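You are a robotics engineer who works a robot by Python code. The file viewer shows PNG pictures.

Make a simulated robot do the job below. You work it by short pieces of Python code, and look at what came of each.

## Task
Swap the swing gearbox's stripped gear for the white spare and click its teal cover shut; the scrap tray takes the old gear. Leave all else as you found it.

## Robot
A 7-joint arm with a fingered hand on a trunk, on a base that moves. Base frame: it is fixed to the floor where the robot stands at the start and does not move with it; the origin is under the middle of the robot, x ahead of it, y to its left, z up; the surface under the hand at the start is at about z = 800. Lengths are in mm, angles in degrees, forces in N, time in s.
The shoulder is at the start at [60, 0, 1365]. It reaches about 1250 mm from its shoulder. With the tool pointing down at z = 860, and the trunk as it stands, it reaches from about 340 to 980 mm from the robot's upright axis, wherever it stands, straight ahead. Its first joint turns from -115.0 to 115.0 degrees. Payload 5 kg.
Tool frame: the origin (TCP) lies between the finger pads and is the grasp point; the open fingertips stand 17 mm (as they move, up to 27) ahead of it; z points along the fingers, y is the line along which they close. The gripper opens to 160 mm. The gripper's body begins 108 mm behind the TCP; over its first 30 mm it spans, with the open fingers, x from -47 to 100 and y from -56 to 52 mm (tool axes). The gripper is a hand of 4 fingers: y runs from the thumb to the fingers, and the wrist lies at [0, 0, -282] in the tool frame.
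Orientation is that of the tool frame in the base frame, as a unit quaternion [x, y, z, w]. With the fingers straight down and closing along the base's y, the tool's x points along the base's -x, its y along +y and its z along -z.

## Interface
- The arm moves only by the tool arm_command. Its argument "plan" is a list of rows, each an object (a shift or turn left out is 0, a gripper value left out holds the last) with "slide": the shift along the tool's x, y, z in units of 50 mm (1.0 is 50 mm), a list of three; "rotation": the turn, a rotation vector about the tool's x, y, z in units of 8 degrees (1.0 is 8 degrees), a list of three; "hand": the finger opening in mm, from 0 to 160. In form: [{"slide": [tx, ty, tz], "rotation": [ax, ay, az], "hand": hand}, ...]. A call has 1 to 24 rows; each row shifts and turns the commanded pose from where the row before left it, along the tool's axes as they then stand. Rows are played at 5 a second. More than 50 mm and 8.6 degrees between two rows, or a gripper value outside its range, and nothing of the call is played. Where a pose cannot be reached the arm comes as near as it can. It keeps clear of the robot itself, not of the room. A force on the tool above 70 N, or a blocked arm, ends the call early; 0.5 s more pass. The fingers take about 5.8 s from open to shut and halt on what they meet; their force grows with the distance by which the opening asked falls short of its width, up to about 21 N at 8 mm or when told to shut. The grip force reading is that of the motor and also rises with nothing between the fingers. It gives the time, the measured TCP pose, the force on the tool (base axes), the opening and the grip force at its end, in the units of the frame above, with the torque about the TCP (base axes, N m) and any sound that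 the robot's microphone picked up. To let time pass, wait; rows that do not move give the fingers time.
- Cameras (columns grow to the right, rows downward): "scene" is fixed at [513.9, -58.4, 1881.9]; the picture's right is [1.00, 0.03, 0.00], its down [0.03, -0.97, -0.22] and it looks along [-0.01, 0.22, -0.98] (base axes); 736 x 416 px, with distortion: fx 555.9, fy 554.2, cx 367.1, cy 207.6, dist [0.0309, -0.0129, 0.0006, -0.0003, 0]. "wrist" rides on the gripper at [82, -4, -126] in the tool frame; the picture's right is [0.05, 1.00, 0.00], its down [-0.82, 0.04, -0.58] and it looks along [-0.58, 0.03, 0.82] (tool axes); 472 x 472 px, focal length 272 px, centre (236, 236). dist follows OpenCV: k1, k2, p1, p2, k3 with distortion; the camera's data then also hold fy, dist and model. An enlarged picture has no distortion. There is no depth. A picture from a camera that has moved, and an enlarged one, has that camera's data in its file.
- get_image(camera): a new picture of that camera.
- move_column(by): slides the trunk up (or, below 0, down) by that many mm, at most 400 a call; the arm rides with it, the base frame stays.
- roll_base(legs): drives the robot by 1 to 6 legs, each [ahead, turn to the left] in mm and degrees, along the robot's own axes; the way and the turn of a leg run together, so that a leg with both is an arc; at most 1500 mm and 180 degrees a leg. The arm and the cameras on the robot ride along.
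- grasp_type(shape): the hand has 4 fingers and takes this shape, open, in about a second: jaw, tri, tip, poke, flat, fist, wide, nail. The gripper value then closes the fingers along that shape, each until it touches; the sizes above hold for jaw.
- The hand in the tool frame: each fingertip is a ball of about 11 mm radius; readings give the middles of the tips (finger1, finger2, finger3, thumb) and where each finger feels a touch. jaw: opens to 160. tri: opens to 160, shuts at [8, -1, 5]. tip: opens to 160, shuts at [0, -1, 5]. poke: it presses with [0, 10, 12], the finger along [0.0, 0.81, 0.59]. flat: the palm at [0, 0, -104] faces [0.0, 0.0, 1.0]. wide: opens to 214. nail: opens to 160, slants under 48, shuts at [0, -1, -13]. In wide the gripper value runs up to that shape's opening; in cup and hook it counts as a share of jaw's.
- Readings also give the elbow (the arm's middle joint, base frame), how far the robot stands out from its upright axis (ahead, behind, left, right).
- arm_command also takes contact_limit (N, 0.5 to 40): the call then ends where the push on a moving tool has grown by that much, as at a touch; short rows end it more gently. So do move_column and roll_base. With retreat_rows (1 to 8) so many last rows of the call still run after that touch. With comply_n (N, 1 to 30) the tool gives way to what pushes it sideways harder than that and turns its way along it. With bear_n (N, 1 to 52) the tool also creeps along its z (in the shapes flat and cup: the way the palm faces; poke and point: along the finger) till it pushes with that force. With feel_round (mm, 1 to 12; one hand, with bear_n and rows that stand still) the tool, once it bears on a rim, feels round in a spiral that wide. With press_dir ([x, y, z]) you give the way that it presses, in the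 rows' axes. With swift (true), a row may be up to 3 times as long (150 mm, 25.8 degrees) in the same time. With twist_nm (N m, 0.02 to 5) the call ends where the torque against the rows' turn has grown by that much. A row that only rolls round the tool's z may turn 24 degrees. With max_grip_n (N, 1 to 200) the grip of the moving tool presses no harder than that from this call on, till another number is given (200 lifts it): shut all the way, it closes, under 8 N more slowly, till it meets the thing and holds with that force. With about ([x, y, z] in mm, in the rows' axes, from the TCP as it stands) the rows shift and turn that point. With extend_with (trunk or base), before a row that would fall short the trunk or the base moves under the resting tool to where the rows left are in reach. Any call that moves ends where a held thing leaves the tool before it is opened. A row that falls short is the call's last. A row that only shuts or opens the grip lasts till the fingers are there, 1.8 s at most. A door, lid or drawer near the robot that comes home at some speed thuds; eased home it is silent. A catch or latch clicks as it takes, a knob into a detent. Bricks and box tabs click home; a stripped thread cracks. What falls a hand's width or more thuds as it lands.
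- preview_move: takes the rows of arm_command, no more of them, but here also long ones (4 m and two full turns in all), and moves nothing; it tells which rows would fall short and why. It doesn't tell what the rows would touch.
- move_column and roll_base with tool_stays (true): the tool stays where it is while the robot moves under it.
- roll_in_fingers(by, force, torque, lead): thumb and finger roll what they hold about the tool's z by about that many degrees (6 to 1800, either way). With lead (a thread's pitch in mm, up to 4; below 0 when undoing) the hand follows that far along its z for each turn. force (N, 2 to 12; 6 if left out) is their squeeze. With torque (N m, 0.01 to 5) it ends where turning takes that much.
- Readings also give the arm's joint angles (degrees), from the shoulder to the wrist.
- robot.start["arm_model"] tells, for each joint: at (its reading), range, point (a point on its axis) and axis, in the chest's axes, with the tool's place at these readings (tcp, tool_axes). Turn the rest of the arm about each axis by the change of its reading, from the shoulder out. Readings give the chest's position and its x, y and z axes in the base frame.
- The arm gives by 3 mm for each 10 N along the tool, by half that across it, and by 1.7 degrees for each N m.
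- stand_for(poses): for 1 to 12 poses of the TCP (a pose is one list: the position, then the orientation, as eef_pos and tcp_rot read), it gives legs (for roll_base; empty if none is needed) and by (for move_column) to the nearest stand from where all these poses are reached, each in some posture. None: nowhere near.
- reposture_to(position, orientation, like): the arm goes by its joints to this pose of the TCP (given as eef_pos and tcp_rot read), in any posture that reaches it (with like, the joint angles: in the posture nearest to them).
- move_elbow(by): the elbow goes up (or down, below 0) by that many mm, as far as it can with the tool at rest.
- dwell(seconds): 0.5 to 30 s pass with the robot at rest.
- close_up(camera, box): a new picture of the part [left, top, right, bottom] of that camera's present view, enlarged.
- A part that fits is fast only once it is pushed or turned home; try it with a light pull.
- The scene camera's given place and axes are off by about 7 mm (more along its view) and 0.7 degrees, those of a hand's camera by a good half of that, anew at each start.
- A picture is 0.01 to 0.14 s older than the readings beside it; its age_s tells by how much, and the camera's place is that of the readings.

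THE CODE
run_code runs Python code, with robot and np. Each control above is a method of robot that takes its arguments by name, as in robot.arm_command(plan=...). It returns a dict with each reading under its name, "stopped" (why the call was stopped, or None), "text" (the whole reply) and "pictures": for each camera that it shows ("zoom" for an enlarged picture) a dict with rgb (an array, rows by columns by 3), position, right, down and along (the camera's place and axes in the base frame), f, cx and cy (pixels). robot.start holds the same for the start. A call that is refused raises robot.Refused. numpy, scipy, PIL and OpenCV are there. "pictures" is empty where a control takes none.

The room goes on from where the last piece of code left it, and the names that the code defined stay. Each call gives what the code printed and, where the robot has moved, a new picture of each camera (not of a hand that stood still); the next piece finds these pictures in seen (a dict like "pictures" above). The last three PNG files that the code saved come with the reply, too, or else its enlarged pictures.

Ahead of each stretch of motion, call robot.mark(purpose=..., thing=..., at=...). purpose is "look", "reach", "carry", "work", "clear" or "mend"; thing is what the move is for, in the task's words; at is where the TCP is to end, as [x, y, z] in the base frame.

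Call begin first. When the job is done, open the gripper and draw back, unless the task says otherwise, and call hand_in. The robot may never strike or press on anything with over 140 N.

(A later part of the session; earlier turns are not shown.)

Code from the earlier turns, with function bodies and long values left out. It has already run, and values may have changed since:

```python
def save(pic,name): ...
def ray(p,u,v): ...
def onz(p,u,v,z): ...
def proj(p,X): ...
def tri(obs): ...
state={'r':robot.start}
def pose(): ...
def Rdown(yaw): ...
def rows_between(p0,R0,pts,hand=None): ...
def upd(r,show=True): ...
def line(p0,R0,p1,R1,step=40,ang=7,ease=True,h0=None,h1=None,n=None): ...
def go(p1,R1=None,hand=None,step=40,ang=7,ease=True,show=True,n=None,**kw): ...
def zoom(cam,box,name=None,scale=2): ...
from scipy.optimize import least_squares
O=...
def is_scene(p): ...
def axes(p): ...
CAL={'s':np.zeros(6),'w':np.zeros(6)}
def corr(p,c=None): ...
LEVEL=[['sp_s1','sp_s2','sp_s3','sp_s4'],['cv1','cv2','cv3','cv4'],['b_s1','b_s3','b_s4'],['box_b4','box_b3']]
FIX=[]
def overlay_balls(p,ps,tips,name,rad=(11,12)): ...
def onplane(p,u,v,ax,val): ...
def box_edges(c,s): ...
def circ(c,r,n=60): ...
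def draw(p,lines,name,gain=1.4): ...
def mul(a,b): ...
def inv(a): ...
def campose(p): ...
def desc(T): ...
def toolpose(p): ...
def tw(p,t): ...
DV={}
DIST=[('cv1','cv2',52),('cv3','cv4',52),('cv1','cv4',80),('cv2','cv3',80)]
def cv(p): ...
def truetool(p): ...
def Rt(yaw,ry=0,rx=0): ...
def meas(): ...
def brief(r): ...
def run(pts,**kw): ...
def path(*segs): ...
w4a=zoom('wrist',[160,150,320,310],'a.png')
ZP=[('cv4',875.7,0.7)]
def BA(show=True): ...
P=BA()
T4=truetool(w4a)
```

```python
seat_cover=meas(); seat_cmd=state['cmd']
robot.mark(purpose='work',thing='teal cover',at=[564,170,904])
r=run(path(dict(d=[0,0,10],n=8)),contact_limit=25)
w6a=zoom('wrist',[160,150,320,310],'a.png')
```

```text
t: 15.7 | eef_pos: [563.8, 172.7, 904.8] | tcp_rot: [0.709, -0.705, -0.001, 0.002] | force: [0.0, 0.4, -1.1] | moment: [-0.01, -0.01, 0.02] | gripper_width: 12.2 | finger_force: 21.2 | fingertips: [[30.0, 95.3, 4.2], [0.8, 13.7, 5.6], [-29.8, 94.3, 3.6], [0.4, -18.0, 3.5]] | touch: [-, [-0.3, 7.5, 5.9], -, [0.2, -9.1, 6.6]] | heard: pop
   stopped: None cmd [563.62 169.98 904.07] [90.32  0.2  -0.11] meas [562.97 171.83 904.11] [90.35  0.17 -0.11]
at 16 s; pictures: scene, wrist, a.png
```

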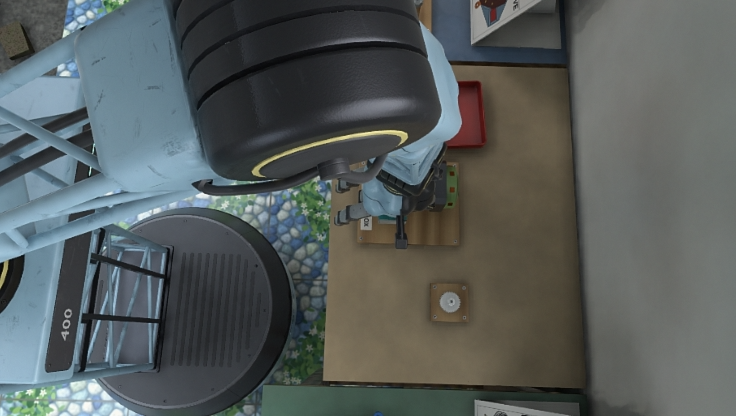

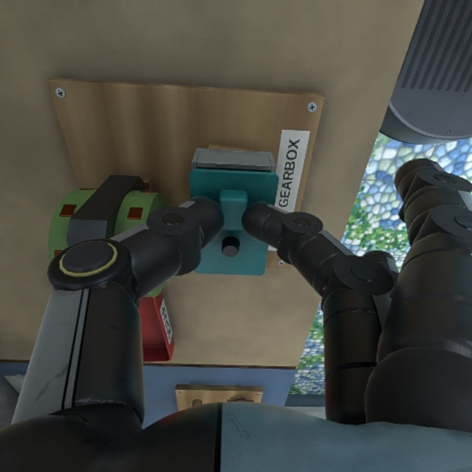

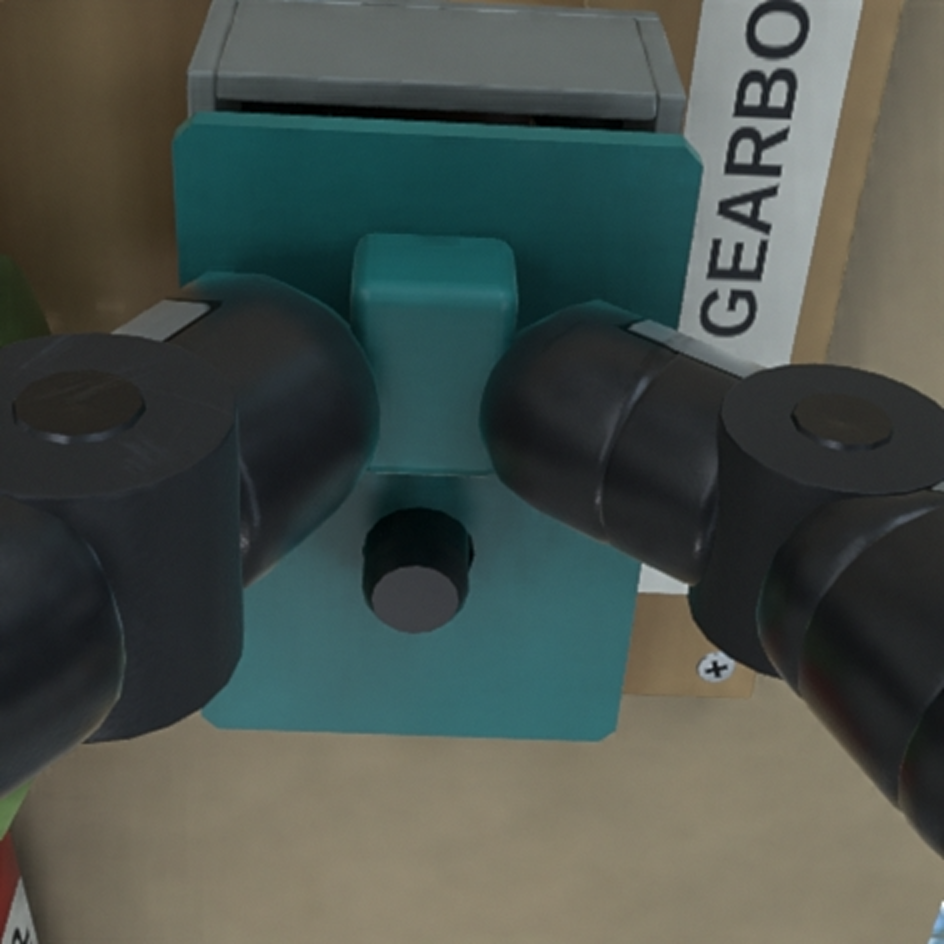

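```python
robot.mark(purpose='carry',thing='teal cover',at=[564,170,936])
r=run(path(dict(d=[0,0,14],n=4),dict(d=[0,0,18],n=4)),contact_limit=6)
w7a=zoom('wrist',[160,130,320,290],'a.png')
```

```text
t: 16.9 | eef_pos: [563.9, 171.8, 917.8] | tcp_rot: [0.709, -0.705, -0.001, 0.002] | force: [0.9, -0.1, 0.2] | moment: [-0.03, -0.02, 0.01] | gripper_width: 3.2 | finger_force: 8.9 | fingertips: [[29.4, 123.7, -13.6], [0.4, 13.8, 6.0], [-30.5, 124.9, -13.9], [0.3, -11.9, 3.5]] | stopped in row 5: the held thing left the tool; the commanded pose is now the measured one
   stopped: stopped in row 5: the held thing left the tool; the commanded pose is now the measured one cmd [564.32 171.3  917.95] [90.25  0.26 -0.08] meas [564.32 171.3  917.95] [90.25  0.26 -0.08]
at 17 s; pictures: scene, wrist, a.png
```

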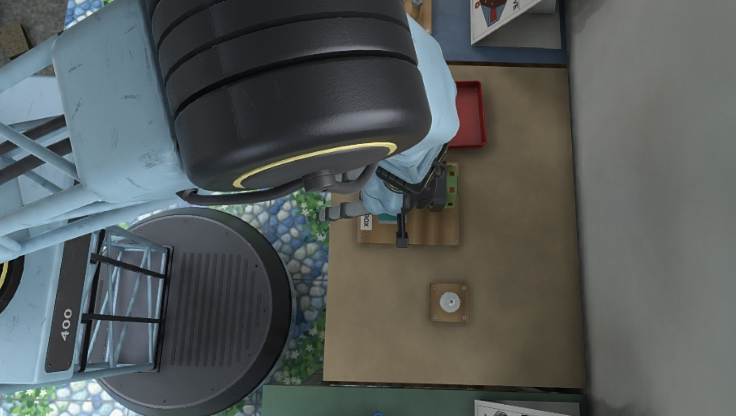

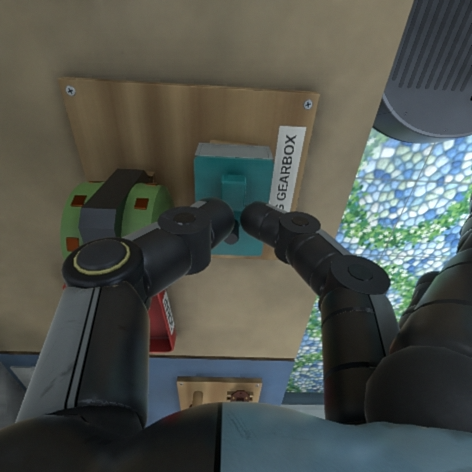

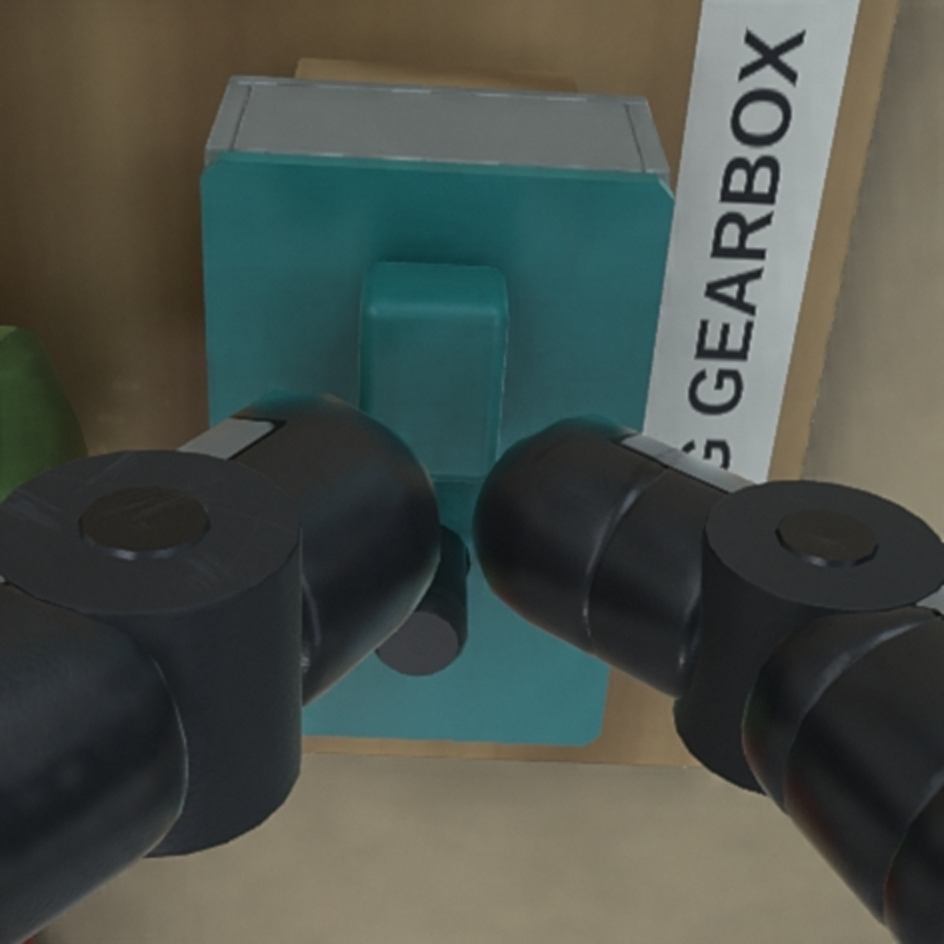

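```python
def pnp(p,pairs,prior=True):
    # camera correction from known static points
    def res(d):
        q=corr(p,CAL['w']+d); out=[]
        for X,u,v in pairs: out+=list((proj(q,X)-[u,v])/1.5)
        return np.r_[out,d/[.8,.8,.8,.1,.1,.1]]
    s=least_squares(res,np.zeros(6)); DV[tuple(p['position'])]=s.x; print('pnp',s.x,s.fun[:-6]*1.5); return cv(p)
w7b=zoom('wrist',[50,60,330,340],'b.png')
w7c=zoom('wrist',[188,130,278,220],'c.png')
```

```text
at 17 s; pictures: b.png, c.png
```

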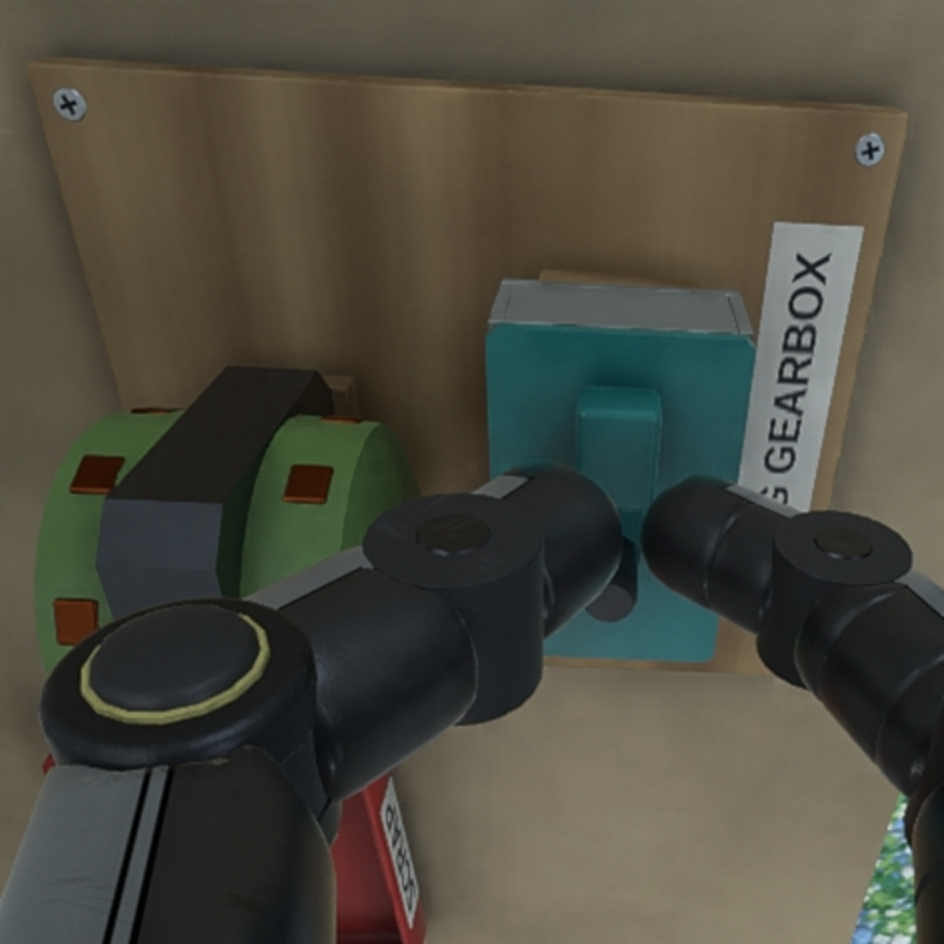

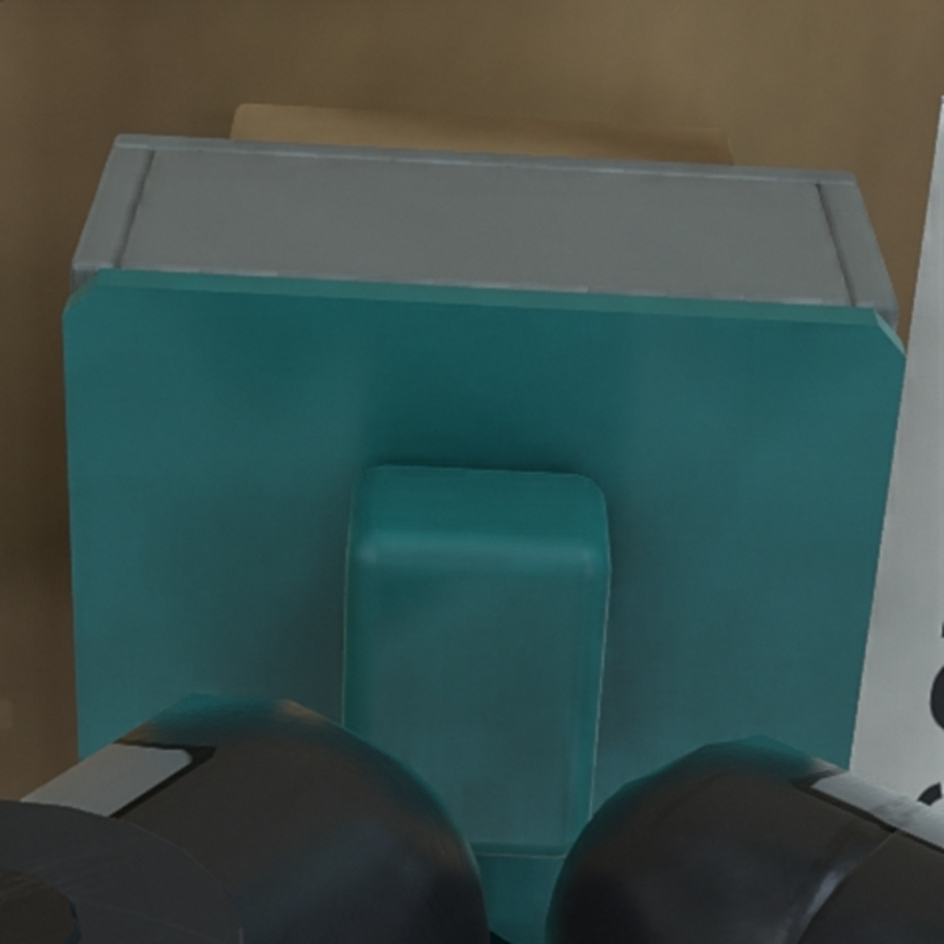

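```python
def conv(pa,u,v,pb): return (pb['cx']+(u-pa['cx'])*pb['f']/pa['f'], pb['cy']+(v-pa['cy'])*pb['f']/pa['f'])
q=pnp(w7a,[(P['b_s3'],*conv(w7b,69,104,w7a)),(P['b_s4'],*conv(w7b,869.5,149,w7a)),(P['box_b3'],230,76),(P['box_b4'],647,97),(P['pin'],417,642)])
for k,uv in dict(cv3=(200,163),cv4=(675,187),cv1=(601,746)).items(): print(k,proj(q,P[k]),proj(q,P[k]+[0,0,1]),uv)
print(desc(truetool(w7a)))
```

```text
pnp [ 0.66  0.44 -0.59  0.02  0.07 -0.02] [ 0.74 -0.25 -0.2  -1.6   1.19 -0.89 -2.12  0.05  0.64  2.63]
cv3 [200.65 156.57] [199.55 159.7 ] (200, 163)
cv4 [673.22 180.02] [674.32 183.23] (675, 187)
cv1 [598.2 739.8] [598.8 744.4] (601, 746)
(array([563.9 , 170.72, 918.81]), array([90.24,  0.31, -0.11]))
at 17 s; pictures: none, as the robot has not moved
```

```python
robot.mark(purpose='mend',thing='teal cover',at=[564.3,171.3,895])
r=run(path(dict(d=[0,0,-7],hand=21,n=4),dict(p=[564.3,171.3,899],n=3),dict(p=[564.3,171.3,893],n=10)),contact_limit=2)
w8a=zoom('wrist',[160,150,320,310],'a.png')
```

```text
t: 20.9 | eef_pos: [563.3, 170.9, 893.9] | tcp_rot: [0.709, -0.705, -0.001, 0.002] | force: [0.0, -0.8, 0.7] | moment: [0.0, 0.0, 0.0] | gripper_width: 21.0 | finger_force: 0.1 | fingertips: [[30.3, 123.8, -14.5], [-0.7, 20.7, 5.9], [-29.4, 124.9, -14.5], [-1.0, -23.3, 4.2]] | touch: [-, -, -, [-2.1, -26.0, 19.3]] | heard: snap | stopped in row 17: the force on the tool changed by as much as was asked; the commanded pose now lies on the row's line, as far along as the tool got
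   stopped: stopped in row 17: the force on the tool changed by as much as was asked; the commanded pose now lies on the row's line, as far along as the tool got cmd [564.16 171.16 893.55] [90.35  0.22 -0.12] meas [564.16 171.16 893.55] [90.35  0.22 -0.12]
at 21 s; pictures: scene, wrist, a.png
```

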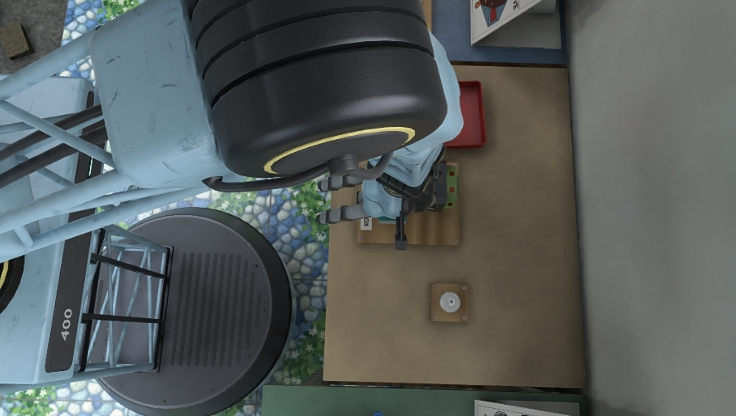

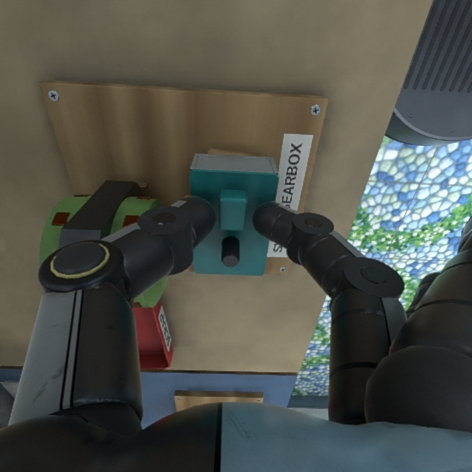

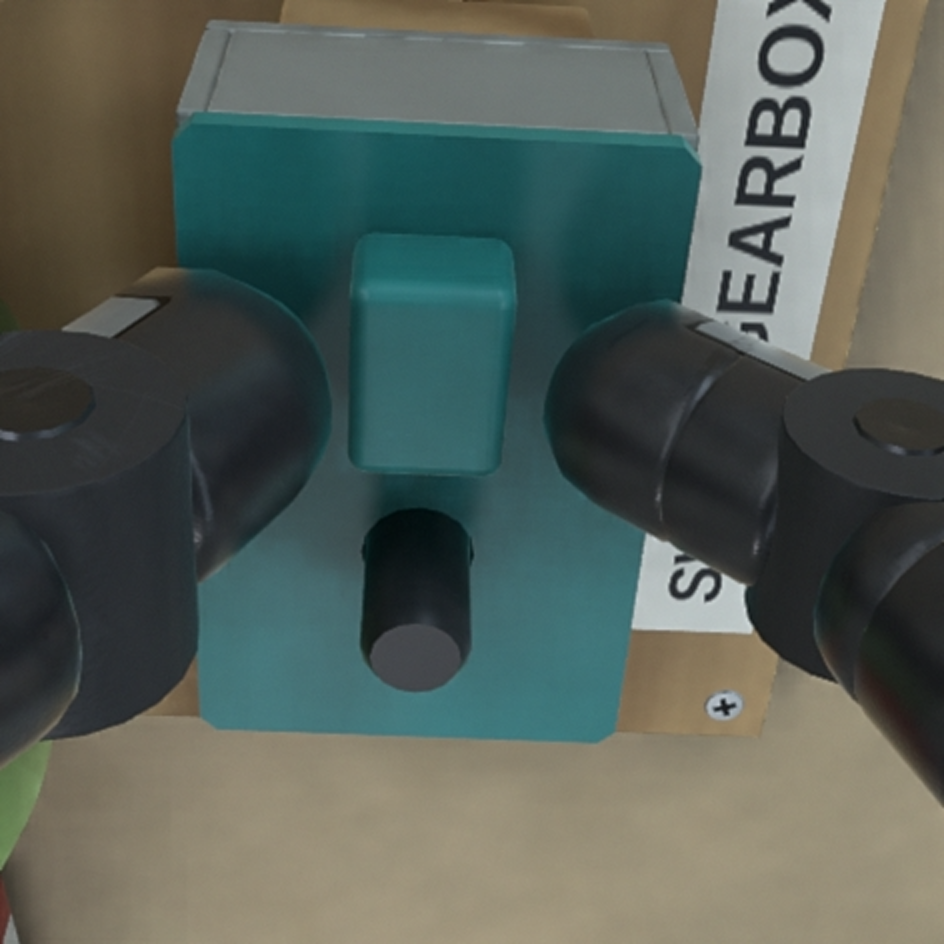

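```python
robot.mark(purpose='mend',thing='teal cover',at=[564.2,171.2,893.8])
r=run(path(dict(d=[0,0,0.15],hand=0,n=1),dict(hand=0,n=2)),max_grip_n=10)
w9a=zoom('wrist',[160,150,320,310],'a.png')
```

```text
t: 22.6 | eef_pos: [563.2, 170.6, 894.1] | tcp_rot: [0.709, -0.705, -0.001, 0.001] | force: [0.5, 0.9, -0.2] | mean force: [1.12, 1.55, 0.05] | moment: [0.04, -0.01, 0.01] | gripper_width: 11.8 | finger_force: 9.8 | fingertips: [[30.0, 103.7, 0.4], [-0.5, 14.5, 5.4], [-30.1, 104.8, 1.1], [0.8, -19.2, 3.3]] | touch: [-, [0.0, 7.3, 5.3], -, [-0.9, -9.4, 5.6]]
   stopped: None cmd [564.16 171.16 893.7 ] [90.35  0.22 -0.12] meas [564.   170.84 893.72] [90.35  0.18 -0.06]
at 23 s; pictures: scene, wrist, a.png
```

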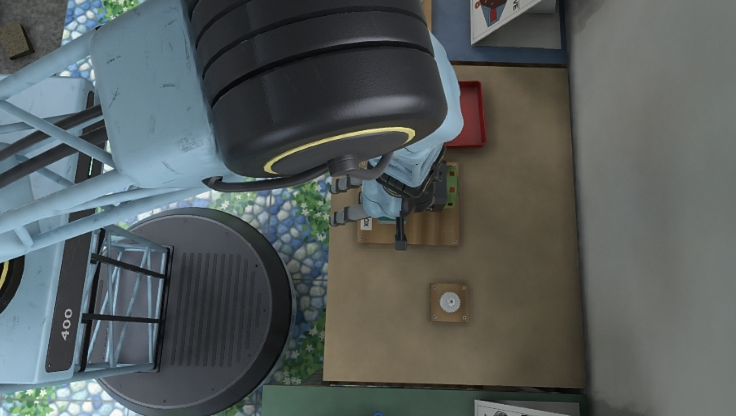

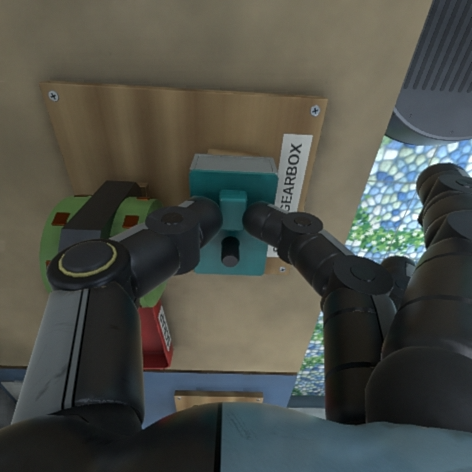

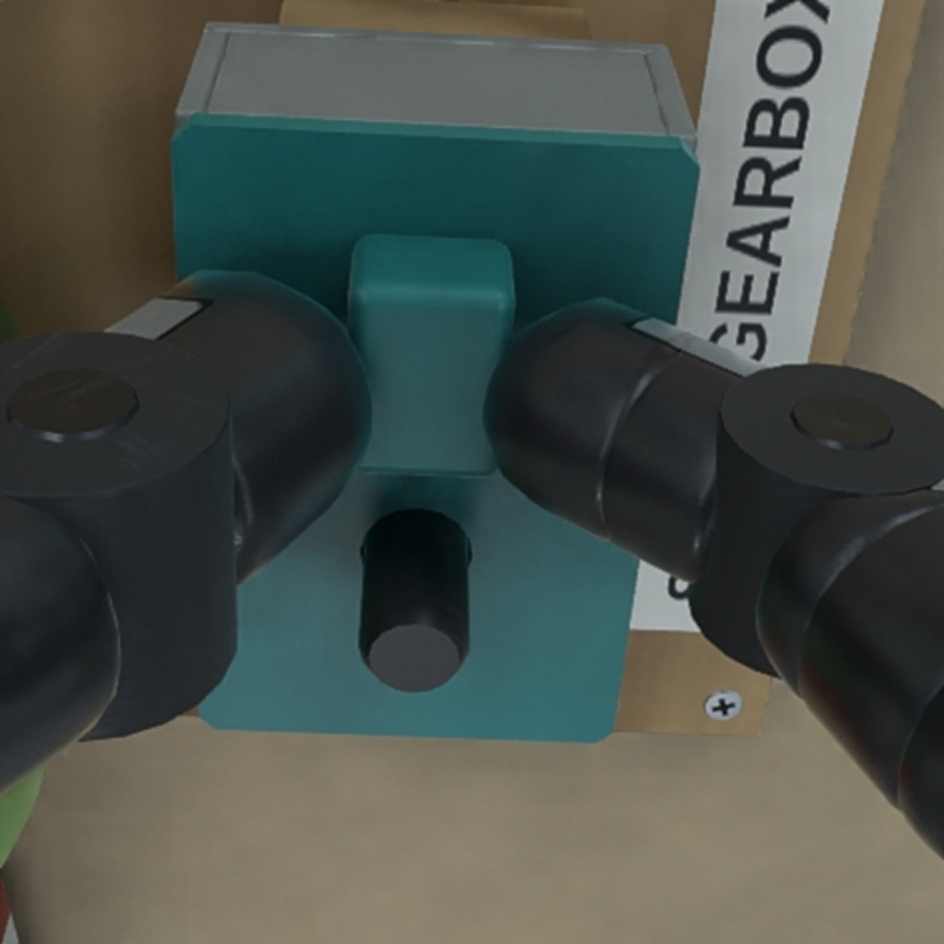

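```python
seat_cmd=state['cmd']
robot.mark(purpose='work',thing='teal cover',at=[564.2,171.2,902])
r=run(path(dict(d=[0,0,8],n=6)))
w10a=zoom('wrist',[160,150,320,310],'a.png')
```

```text
t: 25.0 | eef_pos: [563.2, 171.0, 902.8] | tcp_rot: [0.709, -0.705, -0.002, 0.002] | force: [-2.4, 0.0, 0.2] | moment: [0.01, 0.05, 0.01] | gripper_width: 8.0 | finger_force: 9.6 | fingertips: [[30.1, 94.2, 4.3], [0.1, 8.9, 3.7], [-29.3, 95.5, 4.3], [0.3, -10.8, 1.4]] | stopped in row 6: the held thing left the tool; the commanded pose is now the measured one
   stopped: stopped in row 6: the held thing left the tool; the commanded pose is now the measured one cmd [563.12 170.72 902.63] [90.32  0.37 -0.1 ] meas [563.12 170.72 902.63] [90.32  0.37 -0.1 ]
at 25 s; pictures: scene, wrist, a.png
```

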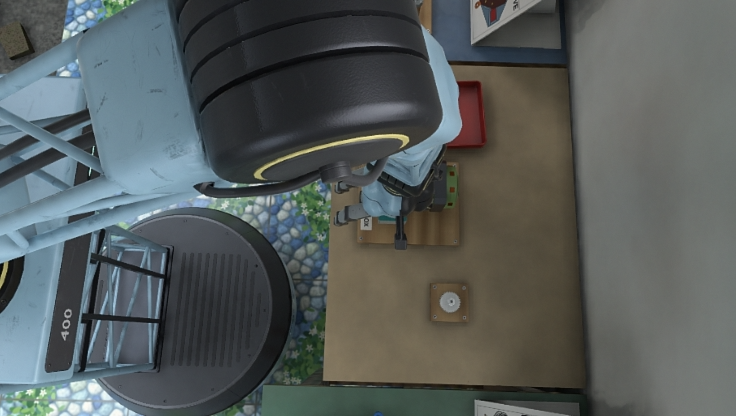

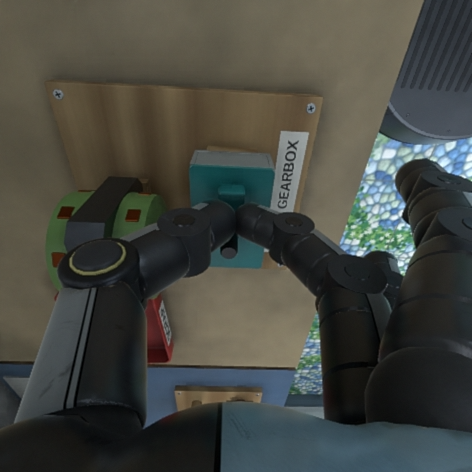

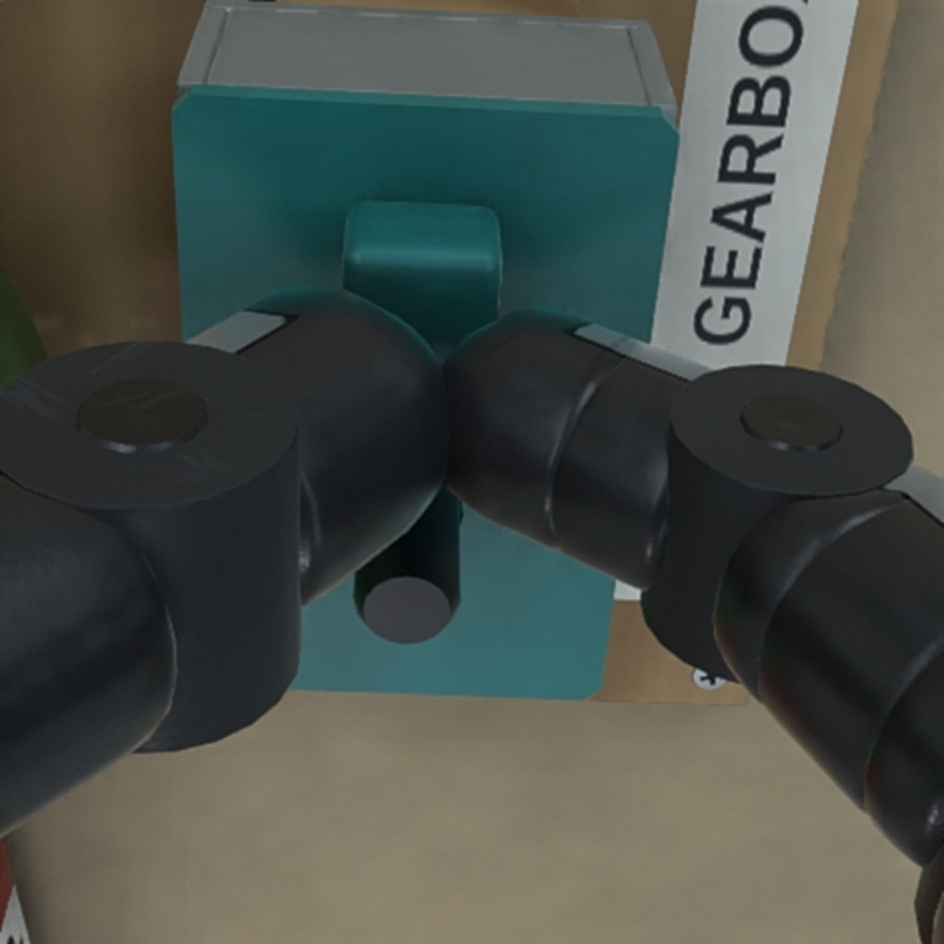

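```python
RC=Rt(90.33,-2.8,-0.1)
robot.mark(purpose='mend',thing='teal cover',at=[563.6,171,892.7])
r=run(path(dict(d=[0,0,1.5],hand=20,n=1),dict(R=RC,hand=20,n=4)),max_grip_n=200)
r=run(path(dict(p=[563.4,171,896],n=3),dict(p=[563.4,171,891.5],n=7)),contact_limit=2)
w11a=zoom('wrist',[160,150,320,310],'a.png')
```

```text
t: 26.5 | eef_pos: [564.2, 170.5, 904.0] | tcp_rot: [0.708, -0.706, 0.015, -0.017] | force: [-0.3, 0.5, 0.1] | moment: [0.0, 0.0, 0.02] | gripper_width: 19.5 | finger_force: 0.1 | fingertips: [[29.5, 124.5, -14.6], [-0.3, 21.4, 6.4], [-31.1, 124.4, -14.1], [-0.3, -23.1, 3.7]]
   stopped: None cmd [563.12 170.72 904.13] [90.33 -2.8  -0.1 ] meas [563.6  170.79 904.31] [90.28 -2.7   0.16]
t: 28.4 | eef_pos: [564.6, 169.4, 894.0] | tcp_rot: [0.708, -0.705, 0.015, -0.017] | force: [-0.1, -0.9, 1.8] | moment: [0.0, 0.04, 0.04] | gripper_width: 19.5 | finger_force: 0.1 | fingertips: [[29.5, 124.5, -14.6], [-0.1, 19.6, 5.5], [-31.1, 124.4, -14.1], [-0.3, -23.1, 3.7]] | touch: [-, [1.2, 18.5, 19.2], -, -] | stopped in row 7: the force on the tool changed by as much as was asked; the commanded pose now lies on the row's line, as far along as the tool got
   stopped: stopped in row 7: the force on the tool changed by as much as was asked; the commanded pose now lies on the row's line, as far along as the tool got cmd [563.77 170.43 894.07] [90.26 -2.64  0.13] meas [563.77 170.43 894.07] [90.26 -2.64  0.13]
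at 28 s; pictures: scene, wrist, a.png
```

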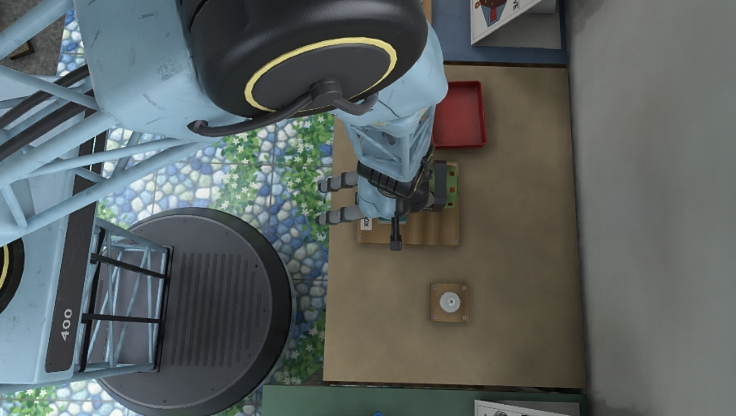

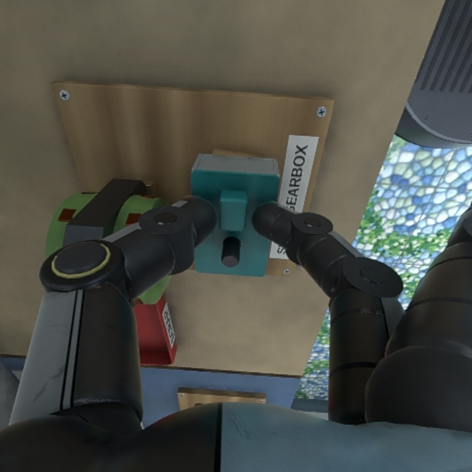

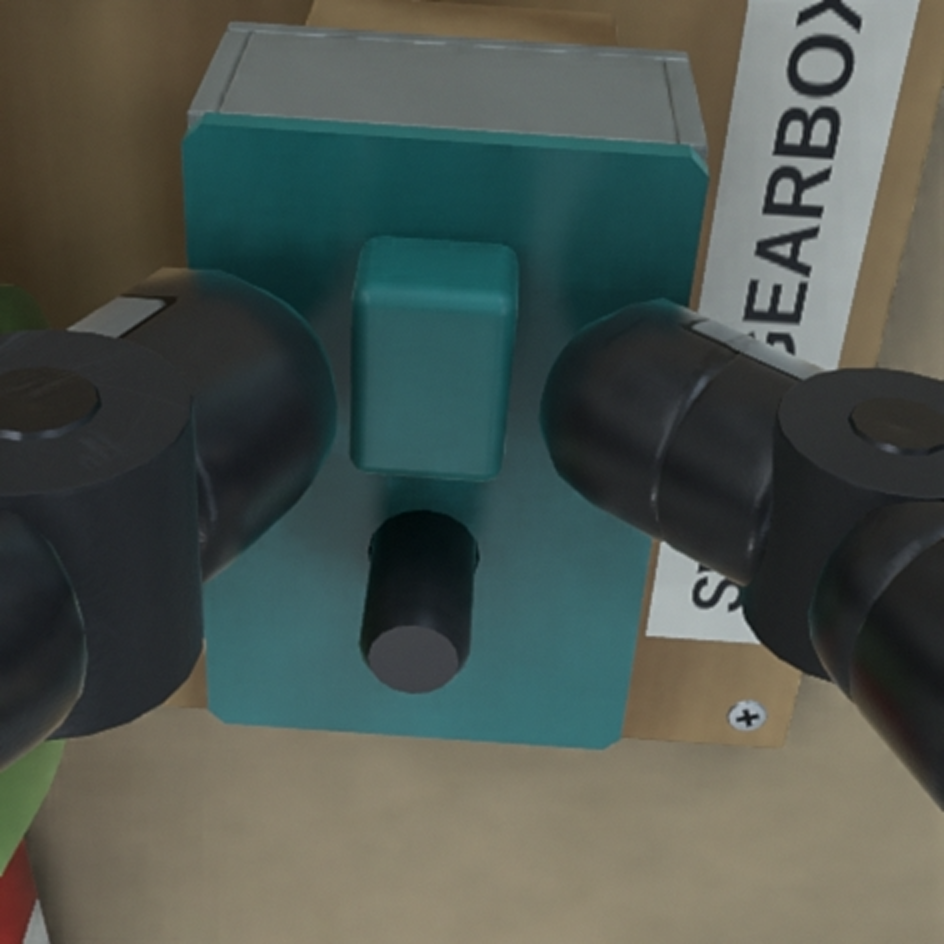

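```python
RC=Rt(90.3,-0.1,0.05)
robot.mark(purpose='mend',thing='teal cover',at=[564.2,170.5,893.6])
r=run(path(dict(p=[564.2,170.5,893.6],R=RC,n=2),dict(hand=0,n=2)))
w11a=zoom('wrist',[160,150,320,310],'a.png')
print(r.get('touch'))
```

```text
t: 30.5 | eef_pos: [564.8, 171.5, 892.8] | tcp_rot: [0.709, -0.706, 0.002, -0.003] | force: [0.9, 0.2, -0.6] | mean force: [0.96, -0.52, 0.15] | moment: [-0.01, -0.01, -0.03] | gripper_width: 12.3 | finger_force: 21.0 | fingertips: [[30.4, 106.4, -0.7], [0.2, 15.2, 5.9], [-29.9, 107.1, -0.6], [0.8, -17.5, 3.2]] | touch: [-, [-0.3, 8.0, 6.2], -, [0.0, -9.2, 5.6]]
   stopped: None cmd [564.2 170.5 893.6] [90.3  -0.1   0.05] meas [564.5  171.11 892.77] [90.23 -0.37  0.03]
[None, [-0.3, 8.0, 6.2], None, [0.0, -9.2, 5.6]]
at 31 s; pictures: scene, wrist, a.png
```

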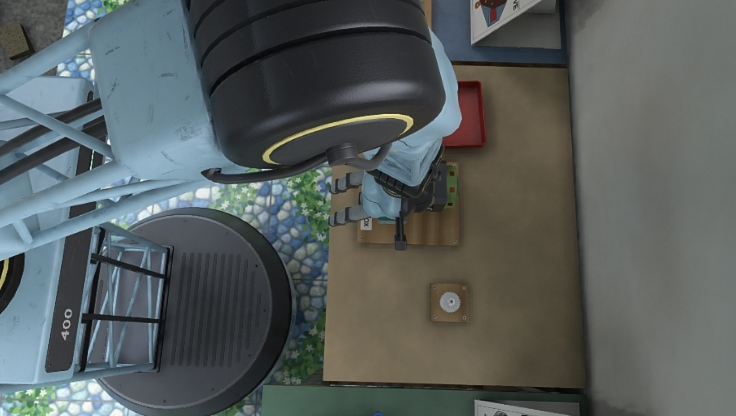

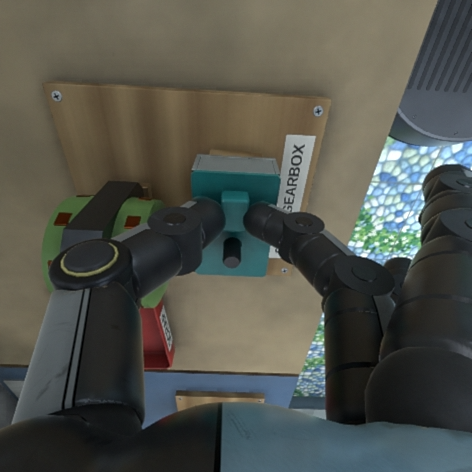

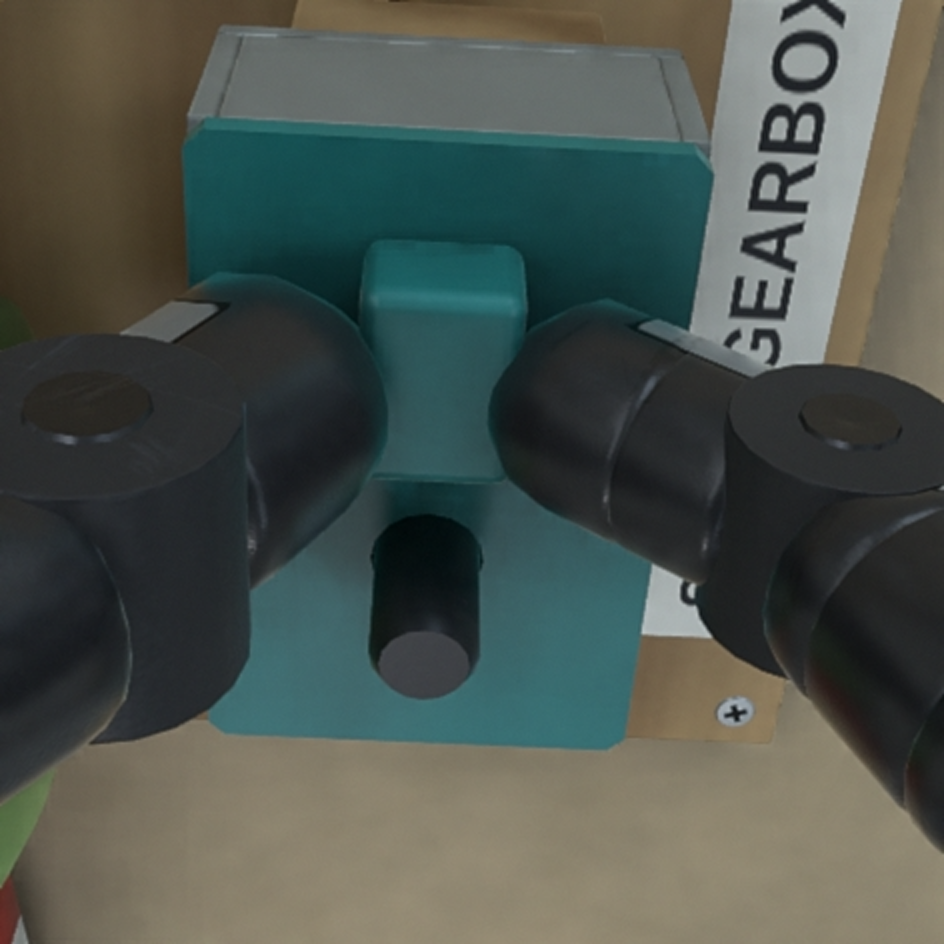

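```python
seat_cmd=state['cmd']
robot.mark(purpose='work',thing='teal cover',at=[564.2,170.5,902])
r=run(path(dict(d=[0,0,8],n=6)))
w12a=zoom('wrist',[160,150,320,310],'a.png')
if not r['stopped']:
    robot.mark(purpose='carry',thing='teal cover',at=[564.2,170.5,925])
    r=run(path(dict(d=[0,0,12],n=12)),contact_limit=2.5,max_grip_n=11)
    w13a=zoom('wrist',[160,150,320,310],'b.png')
```

```text
t: 32.2 | eef_pos: [564.5, 173.1, 902.3] | tcp_rot: [0.709, -0.705, 0.001, -0.002] | force: [-0.7, 0.0, 0.7] | moment: [-0.02, -0.01, 0.02] | gripper_width: 11.6 | finger_force: 21.2 | fingertips: [[29.3, 95.5, 3.6], [0.2, 15.2, 5.9], [-29.4, 94.6, 4.1], [0.8, -17.5, 3.2]] | touch: [-, [-0.3, 8.5, 6.3], -, [0.3, -7.9, 6.3]] | heard: pop
   stopped: None cmd [564.2 170.5 901.6] [90.3  -0.1   0.05] meas [564.28 172.09 902.17] [90.3  -0.27 -0.  ]
t: 35.0 | eef_pos: [564.3, 171.4, 913.6] | tcp_rot: [0.709, -0.705, 0.001, -0.002] | force: [-0.6, 0.1, -0.8] | moment: [0.01, -0.04, 0.01] | gripper_width: 10.9 | finger_force: 11.1 | fingertips: [[30.2, 93.5, 5.0], [0.0, 16.6, 6.2], [-29.4, 94.6, 4.1], [0.0, -18.2, 4.6]] | touch: [-, [0.1, 8.5, 6.3], -, [0.4, -8.2, 6.0]]
   stopped: None cmd [564.2 170.5 913.6] [90.3  -0.1   0.05] meas [563.9  171.1  913.21] [90.27 -0.26  0.02]
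at 35 s; pictures: scene, wrist, a.png, b.png
```

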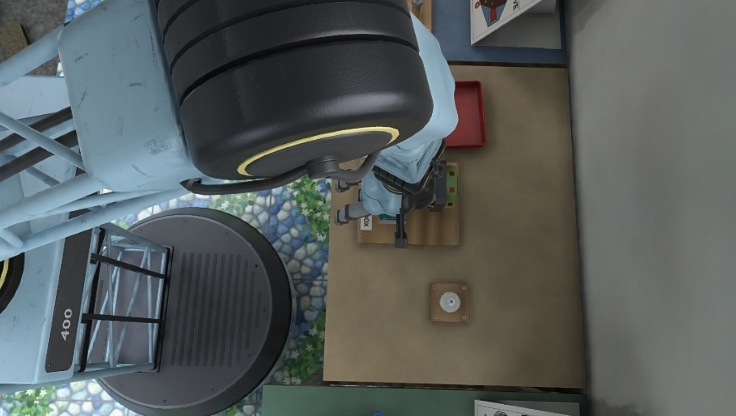

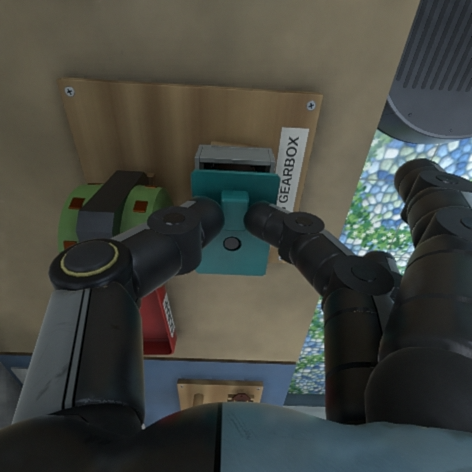

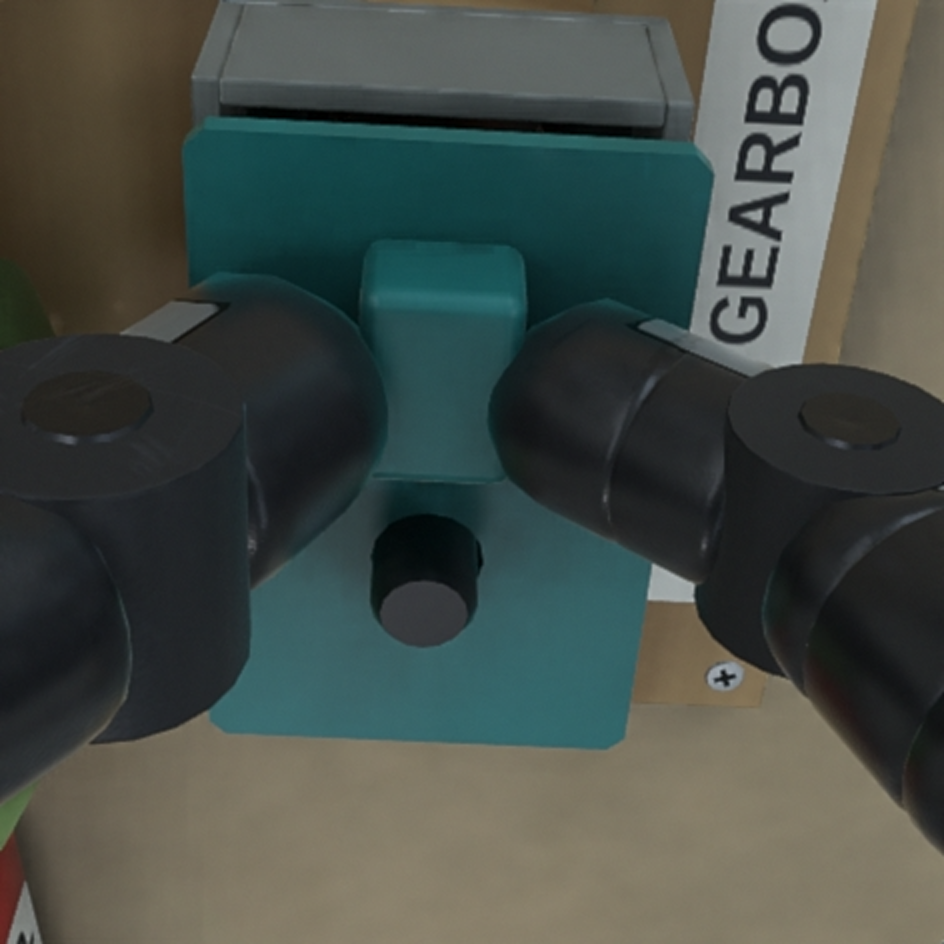

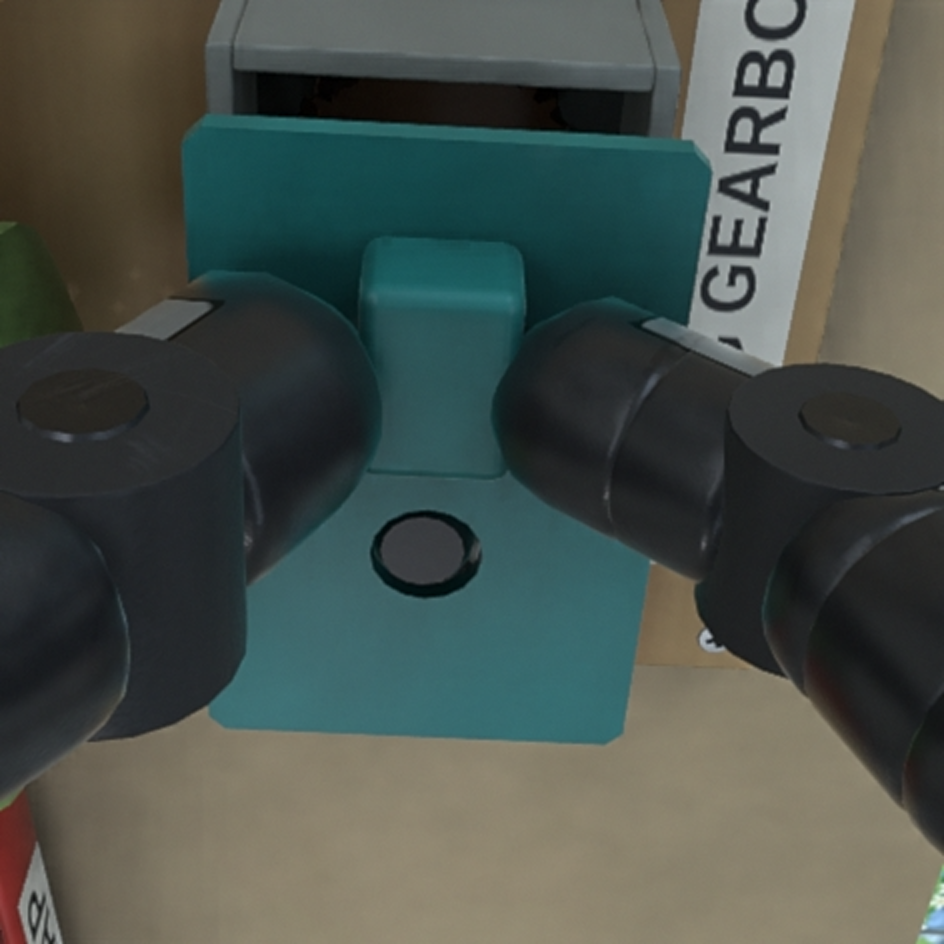

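```python
r=run(path(dict(d=[0,0,5],n=4),dict(d=[0,0,10],n=4)),contact_limit=2.5)
w14a=zoom('wrist',[160,150,320,310],'a.png')
```

```text
t: 37.0 | eef_pos: [565.0, 171.7, 929.0] | tcp_rot: [0.709, -0.705, 0.001, -0.002] | force: [-1.0, -0.7, -0.6] | moment: [0.03, 0.02, -0.03] | gripper_width: 10.9 | finger_force: 11.3 | fingertips: [[30.2, 93.5, 5.0], [0.0, 16.6, 6.2], [-29.4, 94.6, 4.1], [0.0, -18.2, 4.6]] | touch: [-, [-0.2, 7.9, 5.9], -, [-0.4, -8.2, 6.1]]
   stopped: None cmd [564.2 170.5 928.6] [90.3  -0.1   0.05] meas [564.71 171.38 928.52] [90.32 -0.3  -0.01]
at 37 s; pictures: scene, wrist, a.png
```

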